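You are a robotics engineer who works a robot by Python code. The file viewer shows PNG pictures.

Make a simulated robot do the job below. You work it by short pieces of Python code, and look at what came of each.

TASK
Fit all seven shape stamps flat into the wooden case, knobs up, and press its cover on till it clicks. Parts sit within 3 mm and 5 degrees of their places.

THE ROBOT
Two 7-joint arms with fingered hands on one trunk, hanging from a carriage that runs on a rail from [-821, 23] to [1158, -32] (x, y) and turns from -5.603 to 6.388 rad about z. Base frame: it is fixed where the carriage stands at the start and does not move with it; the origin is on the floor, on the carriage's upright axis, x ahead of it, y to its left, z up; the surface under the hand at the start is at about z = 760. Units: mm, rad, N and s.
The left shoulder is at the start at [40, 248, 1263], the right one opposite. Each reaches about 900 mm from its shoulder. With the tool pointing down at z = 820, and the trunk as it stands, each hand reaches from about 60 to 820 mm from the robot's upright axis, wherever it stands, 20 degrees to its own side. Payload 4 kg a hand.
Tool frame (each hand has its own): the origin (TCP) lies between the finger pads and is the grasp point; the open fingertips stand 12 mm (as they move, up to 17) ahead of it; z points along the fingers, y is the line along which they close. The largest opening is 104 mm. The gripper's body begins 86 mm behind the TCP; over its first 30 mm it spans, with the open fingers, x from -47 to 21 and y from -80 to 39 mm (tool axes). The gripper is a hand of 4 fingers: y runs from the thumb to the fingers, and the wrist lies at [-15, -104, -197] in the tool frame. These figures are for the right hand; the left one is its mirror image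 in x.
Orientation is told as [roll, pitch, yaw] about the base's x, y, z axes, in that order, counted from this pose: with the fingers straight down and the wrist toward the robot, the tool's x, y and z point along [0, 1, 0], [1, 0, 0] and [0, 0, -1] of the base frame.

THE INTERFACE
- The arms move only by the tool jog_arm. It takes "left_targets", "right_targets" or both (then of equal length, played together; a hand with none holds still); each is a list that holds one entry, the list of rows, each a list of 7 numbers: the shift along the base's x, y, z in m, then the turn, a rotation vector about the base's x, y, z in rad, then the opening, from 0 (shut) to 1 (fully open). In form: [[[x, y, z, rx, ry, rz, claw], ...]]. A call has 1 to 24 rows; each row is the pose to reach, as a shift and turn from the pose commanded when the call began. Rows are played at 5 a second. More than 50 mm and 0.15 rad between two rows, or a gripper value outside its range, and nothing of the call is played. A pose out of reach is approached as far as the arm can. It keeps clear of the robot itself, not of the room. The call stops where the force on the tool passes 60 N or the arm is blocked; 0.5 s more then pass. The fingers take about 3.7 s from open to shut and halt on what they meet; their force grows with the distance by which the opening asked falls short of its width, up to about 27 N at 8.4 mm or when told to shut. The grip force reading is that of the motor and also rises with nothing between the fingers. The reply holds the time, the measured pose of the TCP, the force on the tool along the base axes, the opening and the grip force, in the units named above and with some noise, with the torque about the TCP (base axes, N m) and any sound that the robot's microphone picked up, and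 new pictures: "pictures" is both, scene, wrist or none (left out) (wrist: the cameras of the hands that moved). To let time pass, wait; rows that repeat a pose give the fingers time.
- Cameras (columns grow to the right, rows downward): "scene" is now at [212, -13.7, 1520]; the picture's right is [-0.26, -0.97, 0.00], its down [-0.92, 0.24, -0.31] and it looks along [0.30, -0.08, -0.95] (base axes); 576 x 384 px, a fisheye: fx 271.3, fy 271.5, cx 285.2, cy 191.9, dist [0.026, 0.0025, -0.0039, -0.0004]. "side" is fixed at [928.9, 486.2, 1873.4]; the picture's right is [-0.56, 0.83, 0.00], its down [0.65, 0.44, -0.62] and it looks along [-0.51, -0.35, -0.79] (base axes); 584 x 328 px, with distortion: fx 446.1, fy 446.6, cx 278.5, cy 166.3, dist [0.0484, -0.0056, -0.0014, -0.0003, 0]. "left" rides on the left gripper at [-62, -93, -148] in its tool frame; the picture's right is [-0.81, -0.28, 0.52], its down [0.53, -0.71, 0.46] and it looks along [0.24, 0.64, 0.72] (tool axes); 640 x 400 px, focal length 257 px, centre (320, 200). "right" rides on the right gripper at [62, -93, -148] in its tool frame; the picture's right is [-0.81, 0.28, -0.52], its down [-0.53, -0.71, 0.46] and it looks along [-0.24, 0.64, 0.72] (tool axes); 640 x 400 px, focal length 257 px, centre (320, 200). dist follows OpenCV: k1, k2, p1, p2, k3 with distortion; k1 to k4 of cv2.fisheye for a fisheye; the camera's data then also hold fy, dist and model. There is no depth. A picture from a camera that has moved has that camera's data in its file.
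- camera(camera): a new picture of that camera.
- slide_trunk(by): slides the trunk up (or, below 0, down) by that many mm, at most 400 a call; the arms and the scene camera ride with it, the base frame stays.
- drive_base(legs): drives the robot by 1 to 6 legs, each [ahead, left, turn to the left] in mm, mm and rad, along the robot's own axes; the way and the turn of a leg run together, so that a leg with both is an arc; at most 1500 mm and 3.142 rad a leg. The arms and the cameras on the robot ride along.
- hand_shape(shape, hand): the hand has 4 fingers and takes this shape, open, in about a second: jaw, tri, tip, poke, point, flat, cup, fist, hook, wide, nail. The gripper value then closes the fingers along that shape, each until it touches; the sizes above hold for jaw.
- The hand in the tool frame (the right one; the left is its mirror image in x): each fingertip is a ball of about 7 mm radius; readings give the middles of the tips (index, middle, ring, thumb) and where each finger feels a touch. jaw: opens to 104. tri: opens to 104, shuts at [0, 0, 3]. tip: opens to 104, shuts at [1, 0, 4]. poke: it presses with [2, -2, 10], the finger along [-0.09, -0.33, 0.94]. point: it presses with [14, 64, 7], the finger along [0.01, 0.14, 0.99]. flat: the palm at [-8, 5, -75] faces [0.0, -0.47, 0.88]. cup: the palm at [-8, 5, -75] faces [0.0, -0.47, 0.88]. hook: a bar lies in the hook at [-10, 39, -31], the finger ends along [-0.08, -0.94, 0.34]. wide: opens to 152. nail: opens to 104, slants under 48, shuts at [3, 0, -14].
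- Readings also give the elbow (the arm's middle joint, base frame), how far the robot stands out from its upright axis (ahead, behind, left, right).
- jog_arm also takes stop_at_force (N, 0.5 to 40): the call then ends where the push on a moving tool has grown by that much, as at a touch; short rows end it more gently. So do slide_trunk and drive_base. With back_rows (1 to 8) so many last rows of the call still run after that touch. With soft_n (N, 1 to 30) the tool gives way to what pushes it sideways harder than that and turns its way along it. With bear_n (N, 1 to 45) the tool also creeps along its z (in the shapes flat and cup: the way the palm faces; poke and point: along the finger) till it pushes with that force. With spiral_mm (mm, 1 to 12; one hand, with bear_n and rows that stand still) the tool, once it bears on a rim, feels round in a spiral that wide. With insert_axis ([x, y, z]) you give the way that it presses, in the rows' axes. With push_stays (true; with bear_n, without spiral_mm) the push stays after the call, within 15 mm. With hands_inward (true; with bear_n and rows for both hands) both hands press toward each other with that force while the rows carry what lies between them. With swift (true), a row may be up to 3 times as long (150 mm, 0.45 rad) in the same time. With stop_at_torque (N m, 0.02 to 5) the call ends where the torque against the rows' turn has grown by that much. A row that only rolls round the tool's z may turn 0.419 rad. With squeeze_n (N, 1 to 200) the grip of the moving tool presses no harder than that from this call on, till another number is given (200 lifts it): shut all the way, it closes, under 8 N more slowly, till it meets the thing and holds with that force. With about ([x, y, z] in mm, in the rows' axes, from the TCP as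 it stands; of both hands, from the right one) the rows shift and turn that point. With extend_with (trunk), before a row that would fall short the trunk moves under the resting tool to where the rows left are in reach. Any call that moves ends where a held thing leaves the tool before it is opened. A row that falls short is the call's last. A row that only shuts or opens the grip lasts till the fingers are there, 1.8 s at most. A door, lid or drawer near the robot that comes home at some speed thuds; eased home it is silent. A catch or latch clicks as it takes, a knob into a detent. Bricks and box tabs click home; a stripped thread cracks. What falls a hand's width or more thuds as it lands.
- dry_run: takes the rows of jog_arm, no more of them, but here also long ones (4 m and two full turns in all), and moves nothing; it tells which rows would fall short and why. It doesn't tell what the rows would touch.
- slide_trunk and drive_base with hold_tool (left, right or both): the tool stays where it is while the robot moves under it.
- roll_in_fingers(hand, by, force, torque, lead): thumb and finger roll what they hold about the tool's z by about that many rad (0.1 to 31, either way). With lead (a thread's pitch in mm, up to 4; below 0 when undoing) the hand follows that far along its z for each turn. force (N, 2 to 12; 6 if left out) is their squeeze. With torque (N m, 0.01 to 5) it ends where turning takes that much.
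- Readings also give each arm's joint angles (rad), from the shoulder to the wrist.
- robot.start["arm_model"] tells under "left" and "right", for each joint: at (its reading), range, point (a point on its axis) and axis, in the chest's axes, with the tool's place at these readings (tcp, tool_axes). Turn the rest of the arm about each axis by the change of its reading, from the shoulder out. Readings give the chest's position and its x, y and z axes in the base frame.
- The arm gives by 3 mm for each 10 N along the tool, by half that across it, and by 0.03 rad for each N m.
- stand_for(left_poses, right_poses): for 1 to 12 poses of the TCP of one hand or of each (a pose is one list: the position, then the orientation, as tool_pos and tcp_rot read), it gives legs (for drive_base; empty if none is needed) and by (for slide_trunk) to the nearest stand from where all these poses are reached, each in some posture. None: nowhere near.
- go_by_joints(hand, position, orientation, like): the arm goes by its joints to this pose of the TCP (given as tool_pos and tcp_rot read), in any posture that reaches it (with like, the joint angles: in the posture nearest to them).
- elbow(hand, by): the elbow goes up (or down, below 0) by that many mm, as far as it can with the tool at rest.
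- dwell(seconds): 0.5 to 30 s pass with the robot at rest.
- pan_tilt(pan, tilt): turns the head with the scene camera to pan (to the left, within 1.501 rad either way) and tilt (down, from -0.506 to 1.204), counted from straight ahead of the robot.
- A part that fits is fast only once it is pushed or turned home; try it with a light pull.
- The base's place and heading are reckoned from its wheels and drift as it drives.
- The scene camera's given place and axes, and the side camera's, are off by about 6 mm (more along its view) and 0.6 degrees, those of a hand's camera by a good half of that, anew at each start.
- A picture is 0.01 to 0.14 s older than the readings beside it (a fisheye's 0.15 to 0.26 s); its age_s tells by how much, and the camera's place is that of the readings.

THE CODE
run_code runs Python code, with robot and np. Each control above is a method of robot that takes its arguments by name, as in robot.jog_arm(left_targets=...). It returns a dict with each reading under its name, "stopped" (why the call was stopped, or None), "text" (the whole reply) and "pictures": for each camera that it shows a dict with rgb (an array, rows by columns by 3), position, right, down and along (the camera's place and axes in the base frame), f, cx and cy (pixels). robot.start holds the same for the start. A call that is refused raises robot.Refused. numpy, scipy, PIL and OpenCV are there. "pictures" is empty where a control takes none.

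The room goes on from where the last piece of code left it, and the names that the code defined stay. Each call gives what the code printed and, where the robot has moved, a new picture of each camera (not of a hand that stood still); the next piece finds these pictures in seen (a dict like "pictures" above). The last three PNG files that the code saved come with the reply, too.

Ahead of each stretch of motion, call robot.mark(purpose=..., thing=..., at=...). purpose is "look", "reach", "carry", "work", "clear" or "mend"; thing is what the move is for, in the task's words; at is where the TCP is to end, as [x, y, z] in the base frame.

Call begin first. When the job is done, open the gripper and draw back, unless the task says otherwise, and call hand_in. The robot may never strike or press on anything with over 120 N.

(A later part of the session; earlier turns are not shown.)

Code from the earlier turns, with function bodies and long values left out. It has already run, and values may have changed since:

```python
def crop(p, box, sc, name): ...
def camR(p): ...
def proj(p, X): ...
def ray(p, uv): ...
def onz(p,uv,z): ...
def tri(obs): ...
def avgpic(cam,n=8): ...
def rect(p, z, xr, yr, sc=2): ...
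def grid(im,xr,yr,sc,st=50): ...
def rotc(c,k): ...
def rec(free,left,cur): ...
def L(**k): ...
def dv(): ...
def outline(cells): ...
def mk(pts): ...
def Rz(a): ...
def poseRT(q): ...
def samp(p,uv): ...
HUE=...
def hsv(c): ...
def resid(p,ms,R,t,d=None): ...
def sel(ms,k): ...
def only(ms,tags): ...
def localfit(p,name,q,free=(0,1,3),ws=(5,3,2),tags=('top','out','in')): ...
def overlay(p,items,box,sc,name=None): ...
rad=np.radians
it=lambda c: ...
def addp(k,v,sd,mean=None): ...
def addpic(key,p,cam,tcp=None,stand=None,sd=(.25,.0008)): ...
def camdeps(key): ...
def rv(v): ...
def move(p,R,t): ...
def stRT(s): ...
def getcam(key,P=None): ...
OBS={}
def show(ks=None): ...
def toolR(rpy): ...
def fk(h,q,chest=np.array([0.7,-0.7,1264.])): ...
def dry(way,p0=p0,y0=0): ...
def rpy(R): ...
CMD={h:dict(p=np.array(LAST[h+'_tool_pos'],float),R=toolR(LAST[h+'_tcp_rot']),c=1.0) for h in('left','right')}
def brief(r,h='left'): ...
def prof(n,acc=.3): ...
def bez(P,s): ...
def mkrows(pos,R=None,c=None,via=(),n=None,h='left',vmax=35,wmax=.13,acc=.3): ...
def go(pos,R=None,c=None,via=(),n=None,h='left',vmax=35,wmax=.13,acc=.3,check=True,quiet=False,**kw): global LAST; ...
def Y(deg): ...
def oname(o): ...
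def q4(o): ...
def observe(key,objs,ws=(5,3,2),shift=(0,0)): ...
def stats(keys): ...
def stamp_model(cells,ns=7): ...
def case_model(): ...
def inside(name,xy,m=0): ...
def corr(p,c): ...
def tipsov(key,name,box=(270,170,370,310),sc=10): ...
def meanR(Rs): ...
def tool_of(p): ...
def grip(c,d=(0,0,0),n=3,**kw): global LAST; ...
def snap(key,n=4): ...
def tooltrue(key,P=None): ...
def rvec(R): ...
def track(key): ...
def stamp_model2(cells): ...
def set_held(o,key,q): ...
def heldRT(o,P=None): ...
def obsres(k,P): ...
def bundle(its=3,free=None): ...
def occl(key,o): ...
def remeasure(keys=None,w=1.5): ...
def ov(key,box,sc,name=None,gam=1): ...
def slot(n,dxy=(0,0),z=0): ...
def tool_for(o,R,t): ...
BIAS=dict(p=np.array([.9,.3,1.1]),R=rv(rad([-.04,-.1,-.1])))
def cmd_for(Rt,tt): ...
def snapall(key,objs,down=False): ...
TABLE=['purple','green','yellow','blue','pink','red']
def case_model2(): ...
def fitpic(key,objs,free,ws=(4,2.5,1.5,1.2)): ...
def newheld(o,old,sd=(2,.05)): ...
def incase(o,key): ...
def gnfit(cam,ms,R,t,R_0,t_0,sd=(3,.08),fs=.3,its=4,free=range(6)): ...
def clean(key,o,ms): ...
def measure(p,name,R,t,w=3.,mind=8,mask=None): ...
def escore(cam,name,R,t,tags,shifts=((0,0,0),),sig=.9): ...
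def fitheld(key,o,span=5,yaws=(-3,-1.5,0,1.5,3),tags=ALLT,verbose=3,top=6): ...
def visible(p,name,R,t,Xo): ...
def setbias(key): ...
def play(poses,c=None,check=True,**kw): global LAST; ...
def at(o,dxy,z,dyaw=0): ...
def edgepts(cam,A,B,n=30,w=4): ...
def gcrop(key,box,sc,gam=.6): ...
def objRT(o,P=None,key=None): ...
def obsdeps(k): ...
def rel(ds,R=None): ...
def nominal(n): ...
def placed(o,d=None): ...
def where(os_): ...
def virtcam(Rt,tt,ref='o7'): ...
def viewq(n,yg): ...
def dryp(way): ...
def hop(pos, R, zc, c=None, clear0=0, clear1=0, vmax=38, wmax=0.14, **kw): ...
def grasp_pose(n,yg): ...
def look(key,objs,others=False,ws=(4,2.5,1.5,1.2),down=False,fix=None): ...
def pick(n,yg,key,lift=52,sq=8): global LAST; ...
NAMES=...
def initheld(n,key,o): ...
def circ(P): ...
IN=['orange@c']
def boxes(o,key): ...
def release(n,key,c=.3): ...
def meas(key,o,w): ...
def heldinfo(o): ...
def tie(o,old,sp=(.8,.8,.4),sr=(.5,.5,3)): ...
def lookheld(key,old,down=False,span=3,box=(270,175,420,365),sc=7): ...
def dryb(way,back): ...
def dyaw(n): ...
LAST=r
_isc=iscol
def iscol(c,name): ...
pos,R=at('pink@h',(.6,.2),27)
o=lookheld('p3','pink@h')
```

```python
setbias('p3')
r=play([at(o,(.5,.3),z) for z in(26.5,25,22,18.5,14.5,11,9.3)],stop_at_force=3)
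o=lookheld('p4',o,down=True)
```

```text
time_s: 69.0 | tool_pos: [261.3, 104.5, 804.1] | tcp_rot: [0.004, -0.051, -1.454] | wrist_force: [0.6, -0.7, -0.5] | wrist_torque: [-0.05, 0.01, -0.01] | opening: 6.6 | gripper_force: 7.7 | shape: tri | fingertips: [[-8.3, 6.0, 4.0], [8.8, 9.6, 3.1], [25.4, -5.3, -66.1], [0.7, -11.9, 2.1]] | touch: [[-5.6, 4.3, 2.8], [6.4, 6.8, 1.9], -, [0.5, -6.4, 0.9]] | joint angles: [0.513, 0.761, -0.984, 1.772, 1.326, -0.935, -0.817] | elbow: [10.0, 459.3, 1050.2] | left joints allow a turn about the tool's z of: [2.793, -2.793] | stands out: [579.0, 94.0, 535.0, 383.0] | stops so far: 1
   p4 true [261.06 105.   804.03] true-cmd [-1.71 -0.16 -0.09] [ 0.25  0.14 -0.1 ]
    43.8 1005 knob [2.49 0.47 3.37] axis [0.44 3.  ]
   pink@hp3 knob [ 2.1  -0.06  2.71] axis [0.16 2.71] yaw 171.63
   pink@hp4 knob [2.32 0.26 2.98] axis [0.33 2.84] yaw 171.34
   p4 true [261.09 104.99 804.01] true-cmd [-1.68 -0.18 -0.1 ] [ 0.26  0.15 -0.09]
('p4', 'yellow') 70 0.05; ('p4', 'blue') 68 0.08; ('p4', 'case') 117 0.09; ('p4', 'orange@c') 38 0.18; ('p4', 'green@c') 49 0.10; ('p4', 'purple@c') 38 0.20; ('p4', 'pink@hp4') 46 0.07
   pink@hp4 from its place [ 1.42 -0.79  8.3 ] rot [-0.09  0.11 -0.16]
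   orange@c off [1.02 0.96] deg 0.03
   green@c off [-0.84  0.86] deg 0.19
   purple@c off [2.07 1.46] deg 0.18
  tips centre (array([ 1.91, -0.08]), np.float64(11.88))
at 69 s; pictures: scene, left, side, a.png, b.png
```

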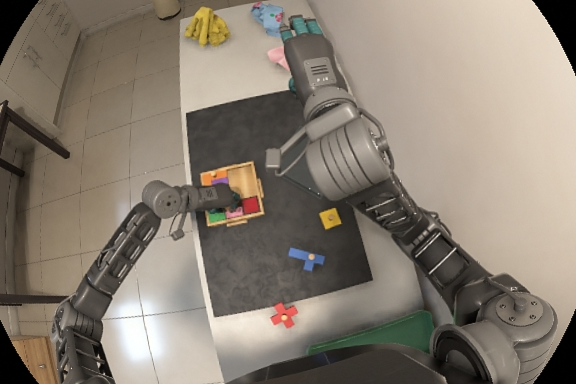

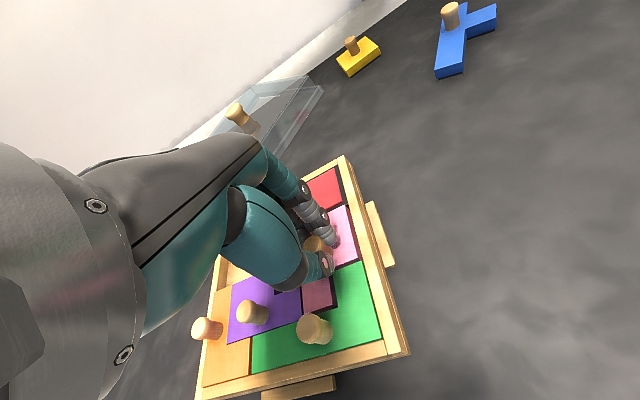

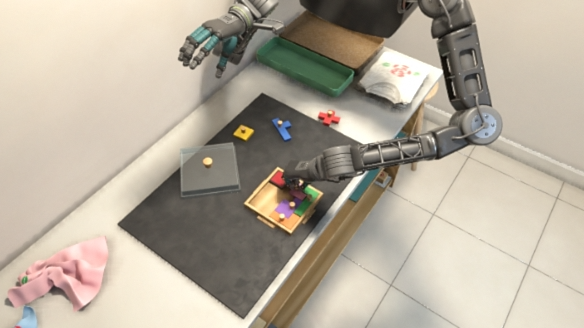

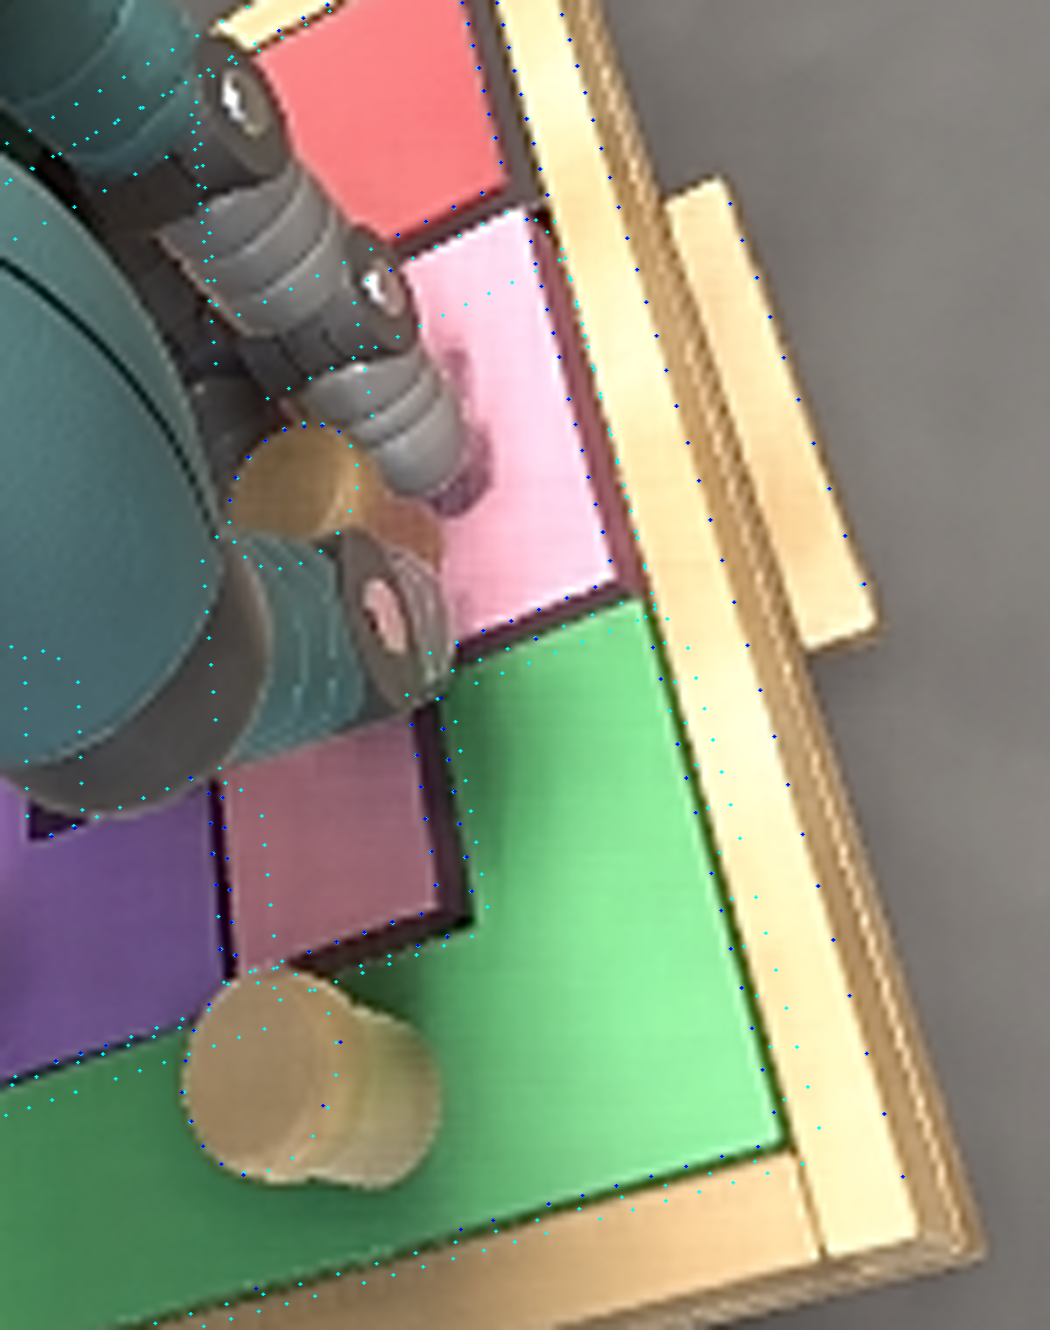

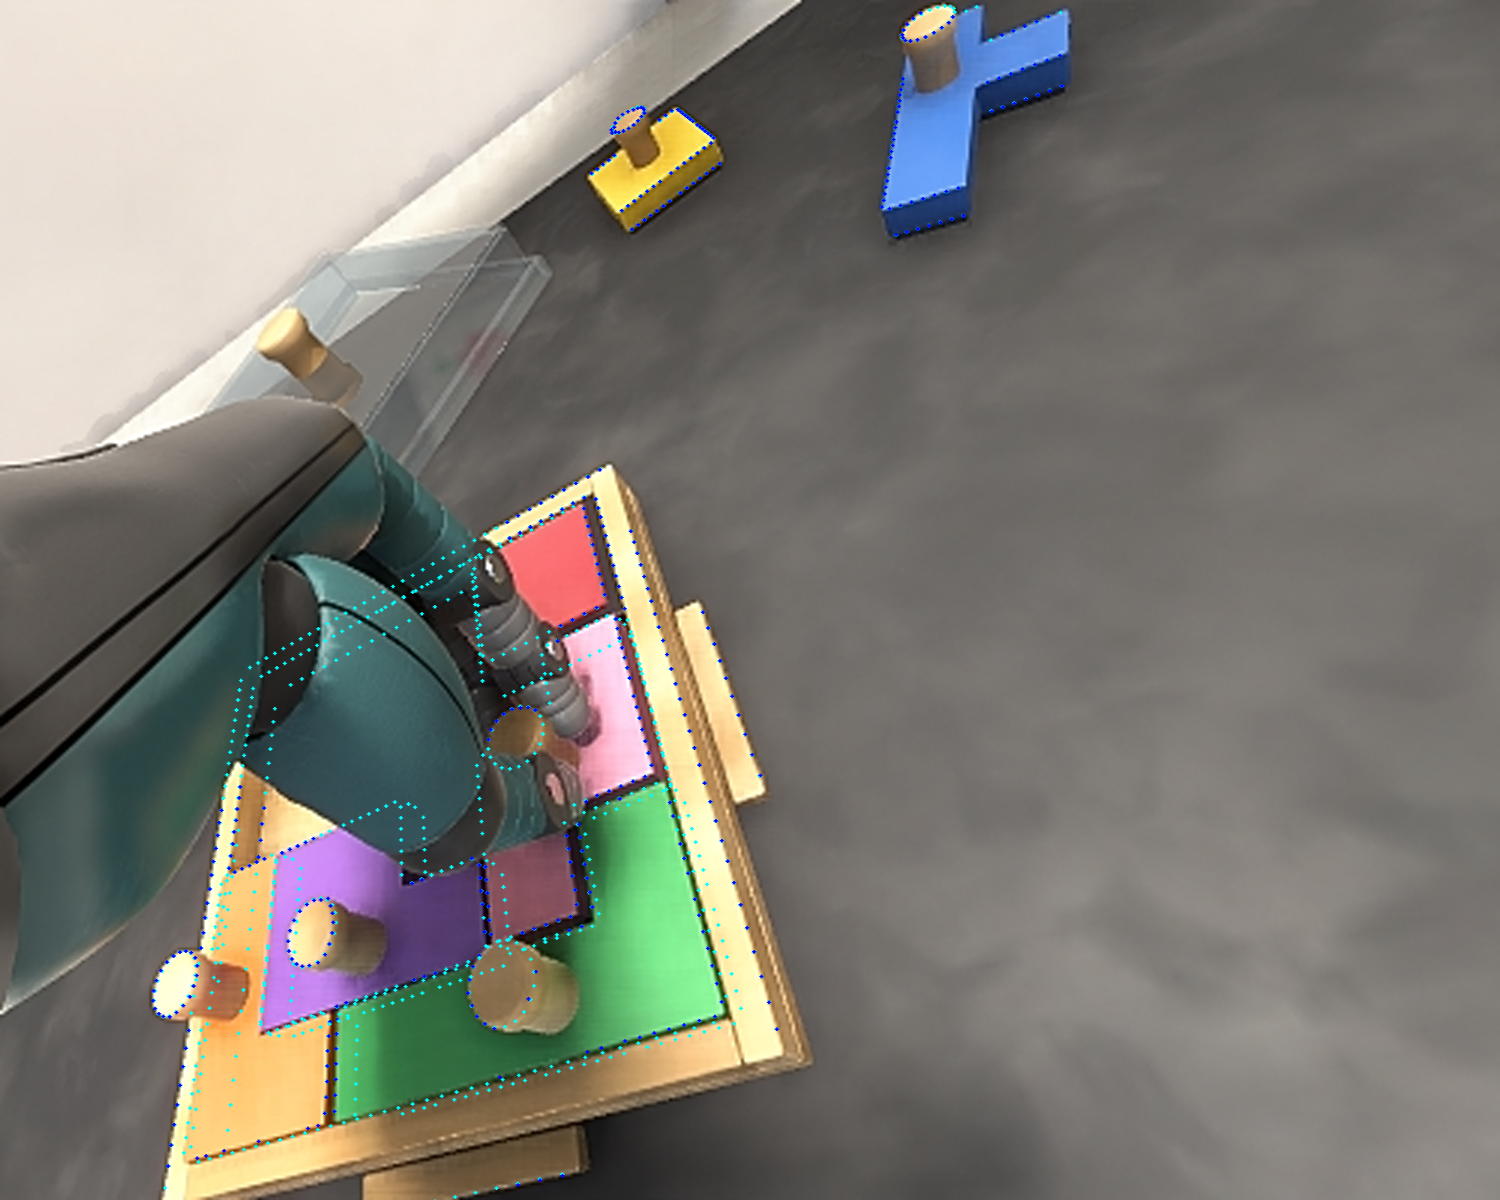

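```python
r=play(rel([(-1.4,1.0,0.1),(-2.8,2.0,0.1)]),check=False)
o=lookheld('p5',o,down=True)
d,w=incase(o,'p5')
if d[0]<-.3 and d[1]>.3 and abs(w[2])<1: release('pink','p6',c=.23)
```

```text
time_s: 69.6 | tool_pos: [259.5, 106.5, 803.9] | tcp_rot: [0.004, -0.052, -1.449] | wrist_force: [0.0, 0.0, -0.1] | wrist_torque: [0.01, 0.01, -0.01] | opening: 6.6 | gripper_force: 8.2 | shape: tri | fingertips: [[-8.3, 6.0, 4.0], [8.8, 9.6, 3.1], [25.4, -5.3, -66.1], [0.7, -11.9, 2.1]] | touch: [[-5.1, 4.2, 2.9], [6.7, 6.0, 1.4], -, [0.5, -7.5, 0.3]] | joint angles: [0.508, 0.768, -0.983, 1.778, 1.328, -0.934, -0.819] | elbow: [6.8, 464.5, 1052.8] | left joints allow a turn about the tool's z of: [2.793, -2.793] | stands out: [579.0, 94.0, 537.0, 383.0] | stops so far: 1
   p5 true [258.89 106.9  804.04] true-cmd [-1.08 -0.27 -0.18] [ 0.24  0.15 -0.09]
    41.5 898 knob [2.46 0.4  3.17] axis [0.35 2.96]
   pink@hp4 knob [2.3  0.26 2.96] axis [0.33 2.84] yaw 171.34
   pink@hp5 knob [2.41 0.35 3.05] axis [0.4  2.84] yaw 171.37
   p5 true [258.89 106.87 804.  ] true-cmd [-1.08 -0.3  -0.21] [ 0.25  0.14 -0.09]
('p5', 'yellow') 69 0.05; ('p5', 'blue') 74 0.07; ('p5', 'case') 119 0.09; ('p5', 'orange@c') 38 0.15; ('p5', 'green@c') 42 0.07; ('p5', 'purple@c') 41 0.17; ('p5', 'pink@hp5') 38 0.09
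   pink@hp5 from its place [-0.73  0.95  8.2 ] rot [-0.12  0.17 -0.13]
   orange@c off [1.02 0.94] deg 0.02
   green@c off [-0.82  0.85] deg 0.21
   purple@c off [2.09 1.42] deg 0.15
  tips centre (array([ 1.91, -0.08]), np.float64(11.88))
   pink@hp5 from its place [-0.73  0.95  8.2 ] rot [-0.12  0.17 -0.13]
time_s: 71.0 | tool_pos: [259.6, 106.7, 803.9] | tcp_rot: [0.005, -0.051, -1.449] | wrist_force: [0.0, -0.4, 0.4] | mean force: [-0.01, 0.02, 0.06] | wrist_torque: [0.01, -0.03, 0.0] | opening: 24.9 | gripper_force: 0.1 | shape: tri | fingertips: [[-8.5, 20.0, 4.0], [8.6, 18.7, 3.9], [24.7, -6.6, -55.8], [-0.1, -19.6, 3.3]] | joint angles: [0.508, 0.768, -0.983, 1.778, 1.328, -0.934, -0.817] | elbow: [6.8, 464.5, 1052.8] | left joints allow a turn about the tool's z of: [2.793, -2.793] | stands out: [579.0, 94.0, 537.0, 383.0] | stops so far: 1
   p6 true [259.04 107.07 803.96] true-cmd [-0.94 -0.1  -0.26] [ 0.26  0.14 -0.07]
('p6', 'yellow') 70 0.05; ('p6', 'blue') 73 0.08; ('p6', 'case') 117 0.08; ('p6', 'orange@c') 39 0.17; ('p6', 'green@c') 43 0.05; ('p6', 'purple@c') 32 0.14; ('p6', 'pink@c') 47 0.08
   orange@c off [1.01 0.93] deg 0.02
   green@c off [-0.81  0.84] deg 0.22
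   purple@c off [2.11 1.41] deg 0.17
   pink@c off [-0.67  1.42] deg 0.33
rest [8.07] +- [0.1]
o_case [311.68  91.78  -1.56] +- [0.19 0.2  0.07]
at 71 s; pictures: scene, left, side, b.png, a.png
```

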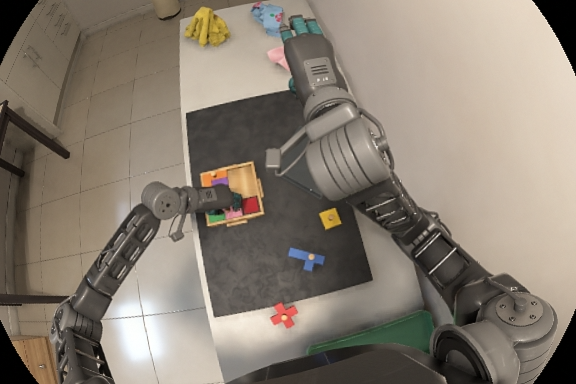

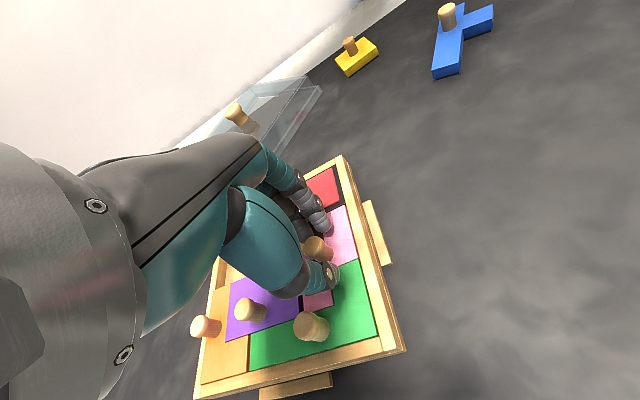

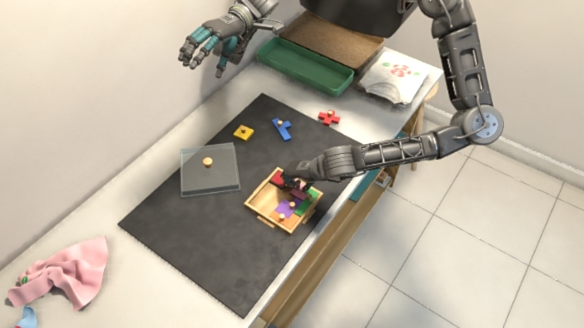

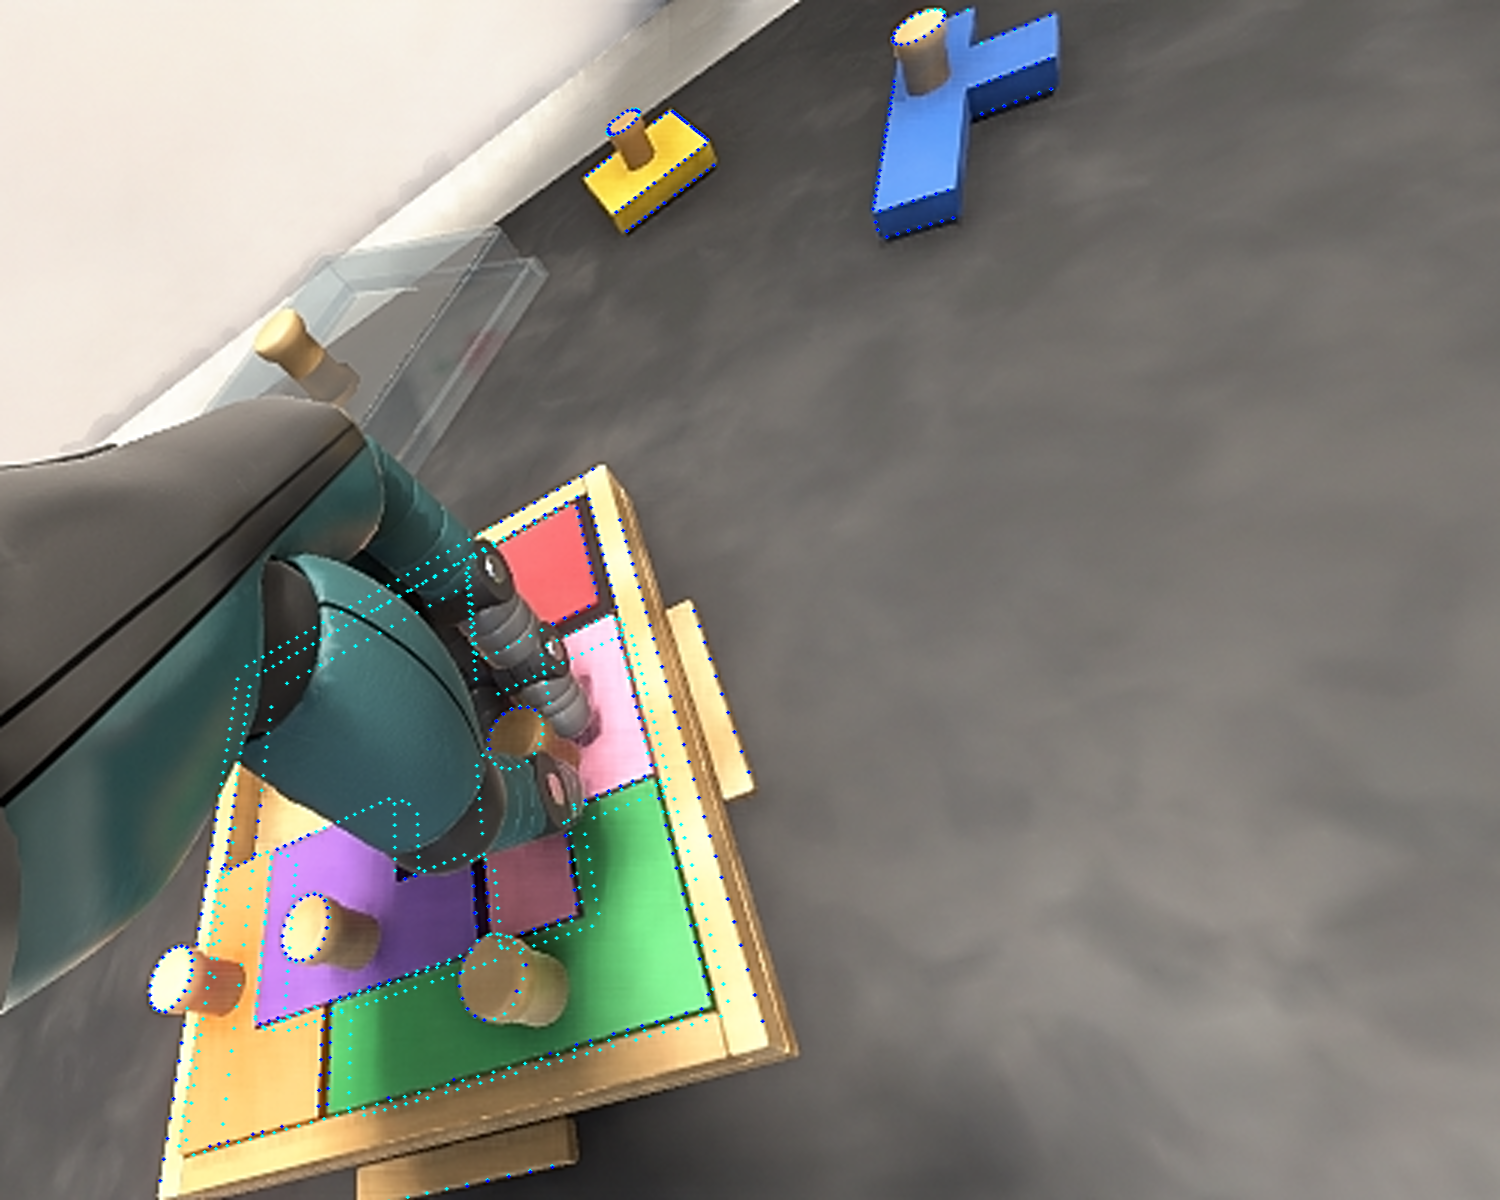

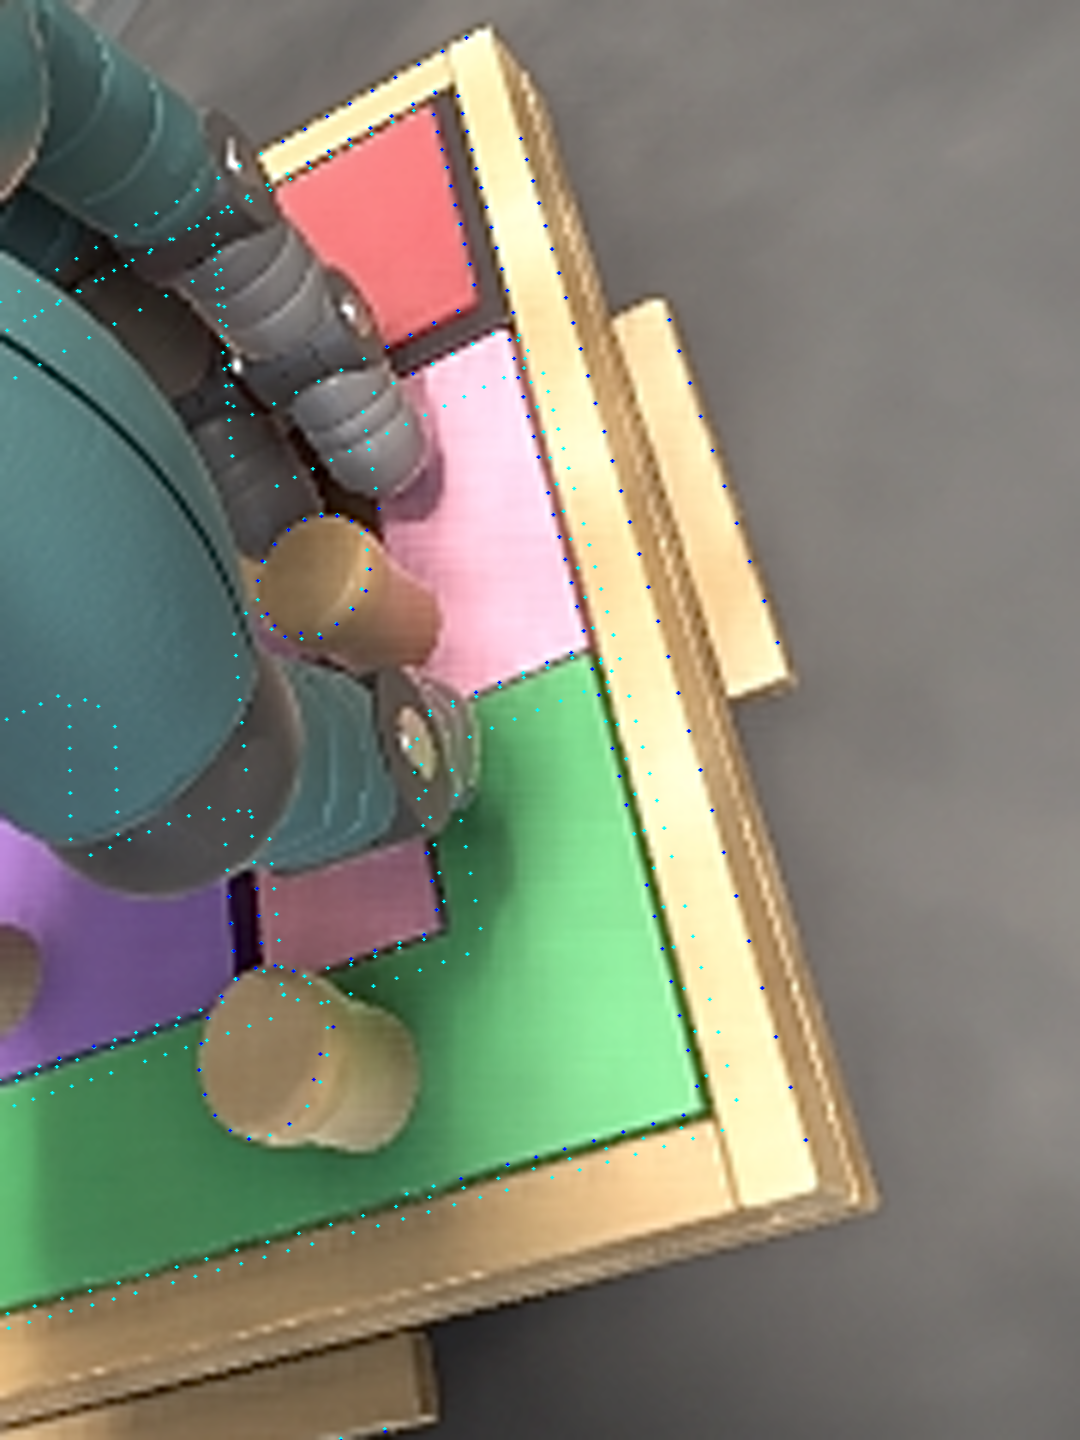

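```python
BIAS['p']=np.array([-.3,0,-.6]); BIAS['R']=rv(rad([.25,.1,0]))
pos,R=cmd_for(*grasp_pose('blue',-68))
robot.mark(purpose='reach',thing=NAMES['blue'],at=pos.tolist())
r=hop(pos,R,838,c=.33,clear0=2,clear1=2)
look('b1',TABLE+['case']+IN,others=True); bundle(2); stats(['b1']); track('b1'); show(['o_red'])
print('to go',(grasp_pose('blue',-68)[1]-tooltrue('b1')[1]).round(2))
ov('b1',(140,0,640,400),3,'a.png');
```

```text
time_s: 74.1 | tool_pos: [74.4, -83.7, 800.1] | tcp_rot: [0.0, 0.001, -1.193] | wrist_force: [-1.4, 0.2, 0.3] | wrist_torque: [-0.01, 0.02, 0.01] | opening: 34.5 | gripper_force: 0.1 | shape: tri | fingertips: [[-7.7, 23.9, 4.1], [8.2, 23.9, 4.3], [24.7, -6.6, -55.8], [0.2, -24.6, 2.6]] | joint angles: [0.237, 0.41, -1.248, 2.073, 0.274, -1.103, 0.14] | elbow: [-48.8, 354.7, 963.8] | left joints allow a turn about the tool's z of: [3.142, -1.571] | stands out: [579.0, 94.0, 419.0, 383.0] | stops so far: 1
   b1 true [ 74.02 -83.78 799.35] true-cmd [-1.63  0.43 -0.32] [ 0.29  0.13 -0.37]
('b1', 'blue') 109 0.12; ('b1', 'case') 19 0.07
   b1 true [ 73.85 -83.89 799.34] true-cmd [-1.8   0.33 -0.33] [ 0.3   0.13 -0.36]
o_red [-59.29  28.32 768.86  13.6   -0.06  -7.55] +- [0.59 0.59 0.32 0.29 0.13 0.13]
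to go [ 1.36 -0.46 -0.29]
at 74 s; pictures: scene, left, side, a.png
```

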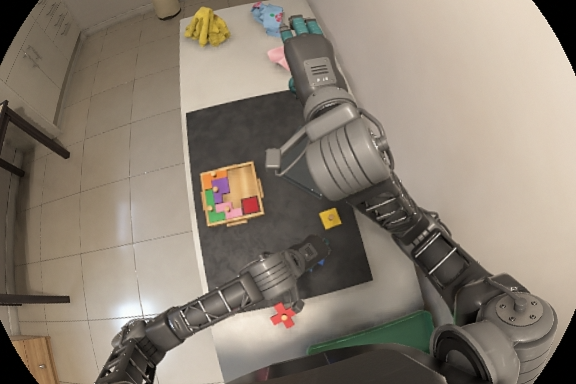

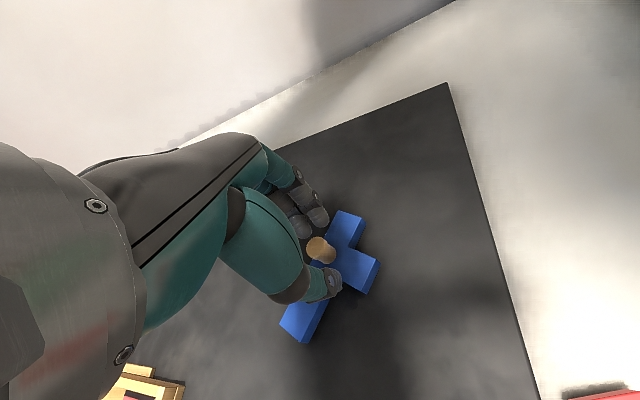

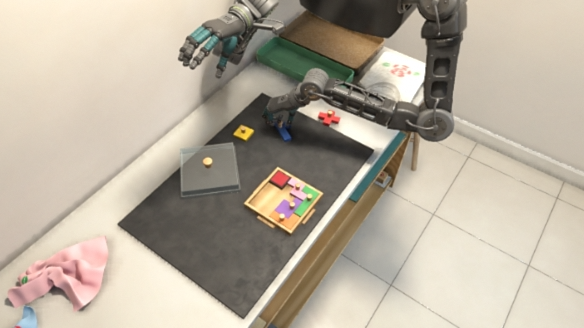

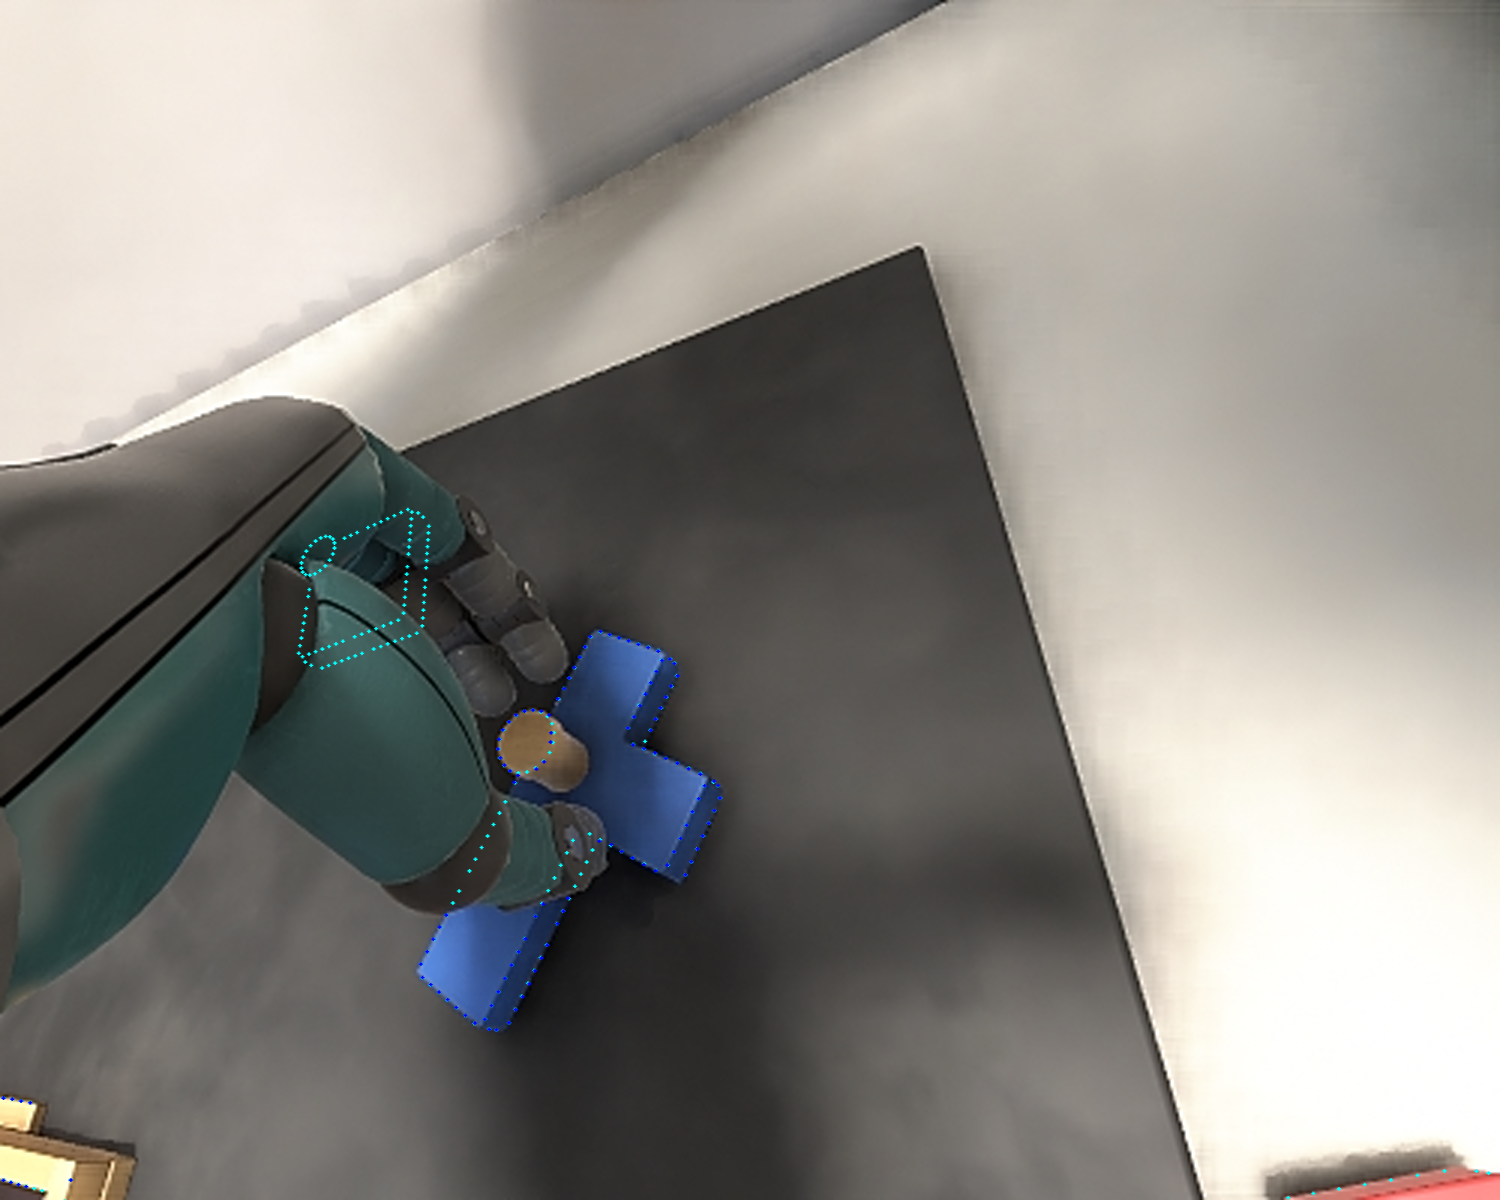

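```python
pick('blue',-68,'b1',lift=46); TABLE.remove('blue')
initheld('blue','b1','blue@h'); look('b2',TABLE+['case','blue@h']); fitheld('b2','blue@h',yaws=(-6,-4,-2,0,2,4,6),verbose=1); stats(['b2']); heldinfo('blue@h')
ov('b2',(265,195,400,360),7,'c.png',gam=.7)
assert len(OBS['b2','blue@h']['idx'])>60 and 5<LAST['left_opening']<12
BIAS['p']=np.array([-2.0,0,.2]); BIAS['R']=rv(rad([.3,.1,-1.0]))
pos,R=at('blue@h',(0,1.2),25.5); print(pos,np.degrees(rpy(R)))
r=hop(pos,R,845,clear0=0,clear1=2)
o=lookheld('b3','blue@h',box=(255,175,405,375))
```

```text
time_s: 75.8 | tool_pos: [77.5, -83.4, 798.7] | tcp_rot: [0.0, 0.001, -1.193] | wrist_force: [0.9, 0.7, -0.1] | mean force: [0.06, -0.1, 0.1] | wrist_torque: [0.01, 0.01, 0.0] | opening: 6.1 | gripper_force: 7.2 | shape: tri | fingertips: [[-8.5, 8.9, 4.9], [9.2, 9.9, 3.8], [25.2, -6.8, -58.5], [-0.3, -12.0, 2.7]] | touch: [[-6.4, 7.0, 2.6], [5.1, 5.4, 1.7], -, [0.6, -6.3, 0.5]] | joint angles: [0.241, 0.408, -1.246, 2.068, 0.278, -1.101, 0.138] | elbow: [-48.6, 352.8, 964.5] | left joints allow a turn about the tool's z of: [3.142, -1.571] | stands out: [579.0, 94.0, 419.0, 383.0] | stops so far: 1
time_s: 77.7 | tool_pos: [77.0, -85.0, 846.0] | tcp_rot: [0.0, 0.001, -1.193] | wrist_force: [-0.9, 0.2, -0.3] | wrist_torque: [-0.02, 0.01, 0.01] | opening: 5.9 | gripper_force: 8.2 | shape: tri | fingertips: [[-10.1, 8.2, 5.2], [8.6, 8.9, 3.2], [26.5, -4.2, -65.6], [-0.3, -12.0, 2.7]] | touch: [[-5.5, 5.2, 1.8], [4.2, 5.9, 2.5], -, [-0.5, -7.0, 1.4]] | joint angles: [0.284, 0.398, -1.232, 2.175, 0.311, -1.227, 0.169] | elbow: [-33.0, 352.0, 969.3] | left joints allow a turn about the tool's z of: [2.618, -1.571] | stands out: [579.0, 94.0, 416.0, 383.0] | stops so far: 1
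   b2 true [ 76.05 -85.25 845.1 ] true-cmd [-0.95 -0.58 -0.28] [ 0.29  0.07 -0.3 ]
    72.2 809 knob [0.79 0.58 3.77] axis [-2.66  1.82]
('b2', 'case') 56 0.11; ('b2', 'blue@h') 91 0.14
   blue@h knob [0.79 0.58 3.77] axis [-2.66  1.82] yaw 130.31
[324.49355882  31.01405712 821.83324322] [  -2.38571703   -1.98029123 -130.82736438]
time_s: 80.5 | tool_pos: [323.6, 31.3, 822.7] | tcp_rot: [-0.046, -0.028, -2.287] | wrist_force: [-0.1, 0.8, 0.1] | wrist_torque: [0.03, -0.02, -0.01] | opening: 4.9 | gripper_force: 7.7 | shape: tri | fingertips: [[-9.3, 8.1, 4.2], [8.2, 8.6, 3.9], [26.5, -4.2, -65.6], [-0.3, -12.0, 2.7]] | touch: [[-5.5, 5.1, 2.7], [5.5, 6.2, 3.1], -, [-1.6, -6.6, 2.7]] | joint angles: [0.904, 0.229, -1.11, 1.033, 1.555, -1.534, -1.637] | elbow: [129.7, 299.9, 1073.2] | left joints allow a turn about the tool's z of: [1.396, -3.491] | stands out: [647.0, 94.0, 378.0, 383.0] | stops so far: 1
   b3 true [323.16  31.78 821.03] true-cmd [-1.34  0.77 -0.81] [ 0.57 -0.   -0.23]
    76.3 1347 knob [0.79 0.38 3.92] axis [-1.34  2.31]
   blue@h knob [0.7  0.58 3.7 ] axis [-2.69  1.82] yaw 130.28
   blue@hb3 knob [0.71 0.42 3.93] axis [-1.66  2.13] yaw 130.54
   b3 true [323.11  31.83 821.  ] true-cmd [-1.38  0.81 -0.83] [ 0.55 -0.01 -0.22]
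('b3', 'yellow') 98 0.12; ('b3', 'red') 20 0.09; ('b3', 'case') 169 0.12; ('b3', 'orange@c') 19 0.26; ('b3', 'green@c') 69 0.31; ('b3', 'purple@c') 69 0.10; ('b3', 'pink@c') 74 0.07; ('b3', 'blue@hb3') 102 0.14
   blue@hb3 from its place [ 0.56  2.57 24.24] rot [1.13 0.45 1.06]
   orange@c off [1.   0.91] deg -0.01
   green@c off [-0.83  0.8 ] deg 0.2
   purple@c off [2.02 1.43] deg -0.16
   pink@c off [-0.64  1.51] deg 0.49
  tips centre (array([-0.31,  0.06]), np.float64(12.06))
at 81 s; pictures: scene, left, side, c.png, a.png, b.png
```

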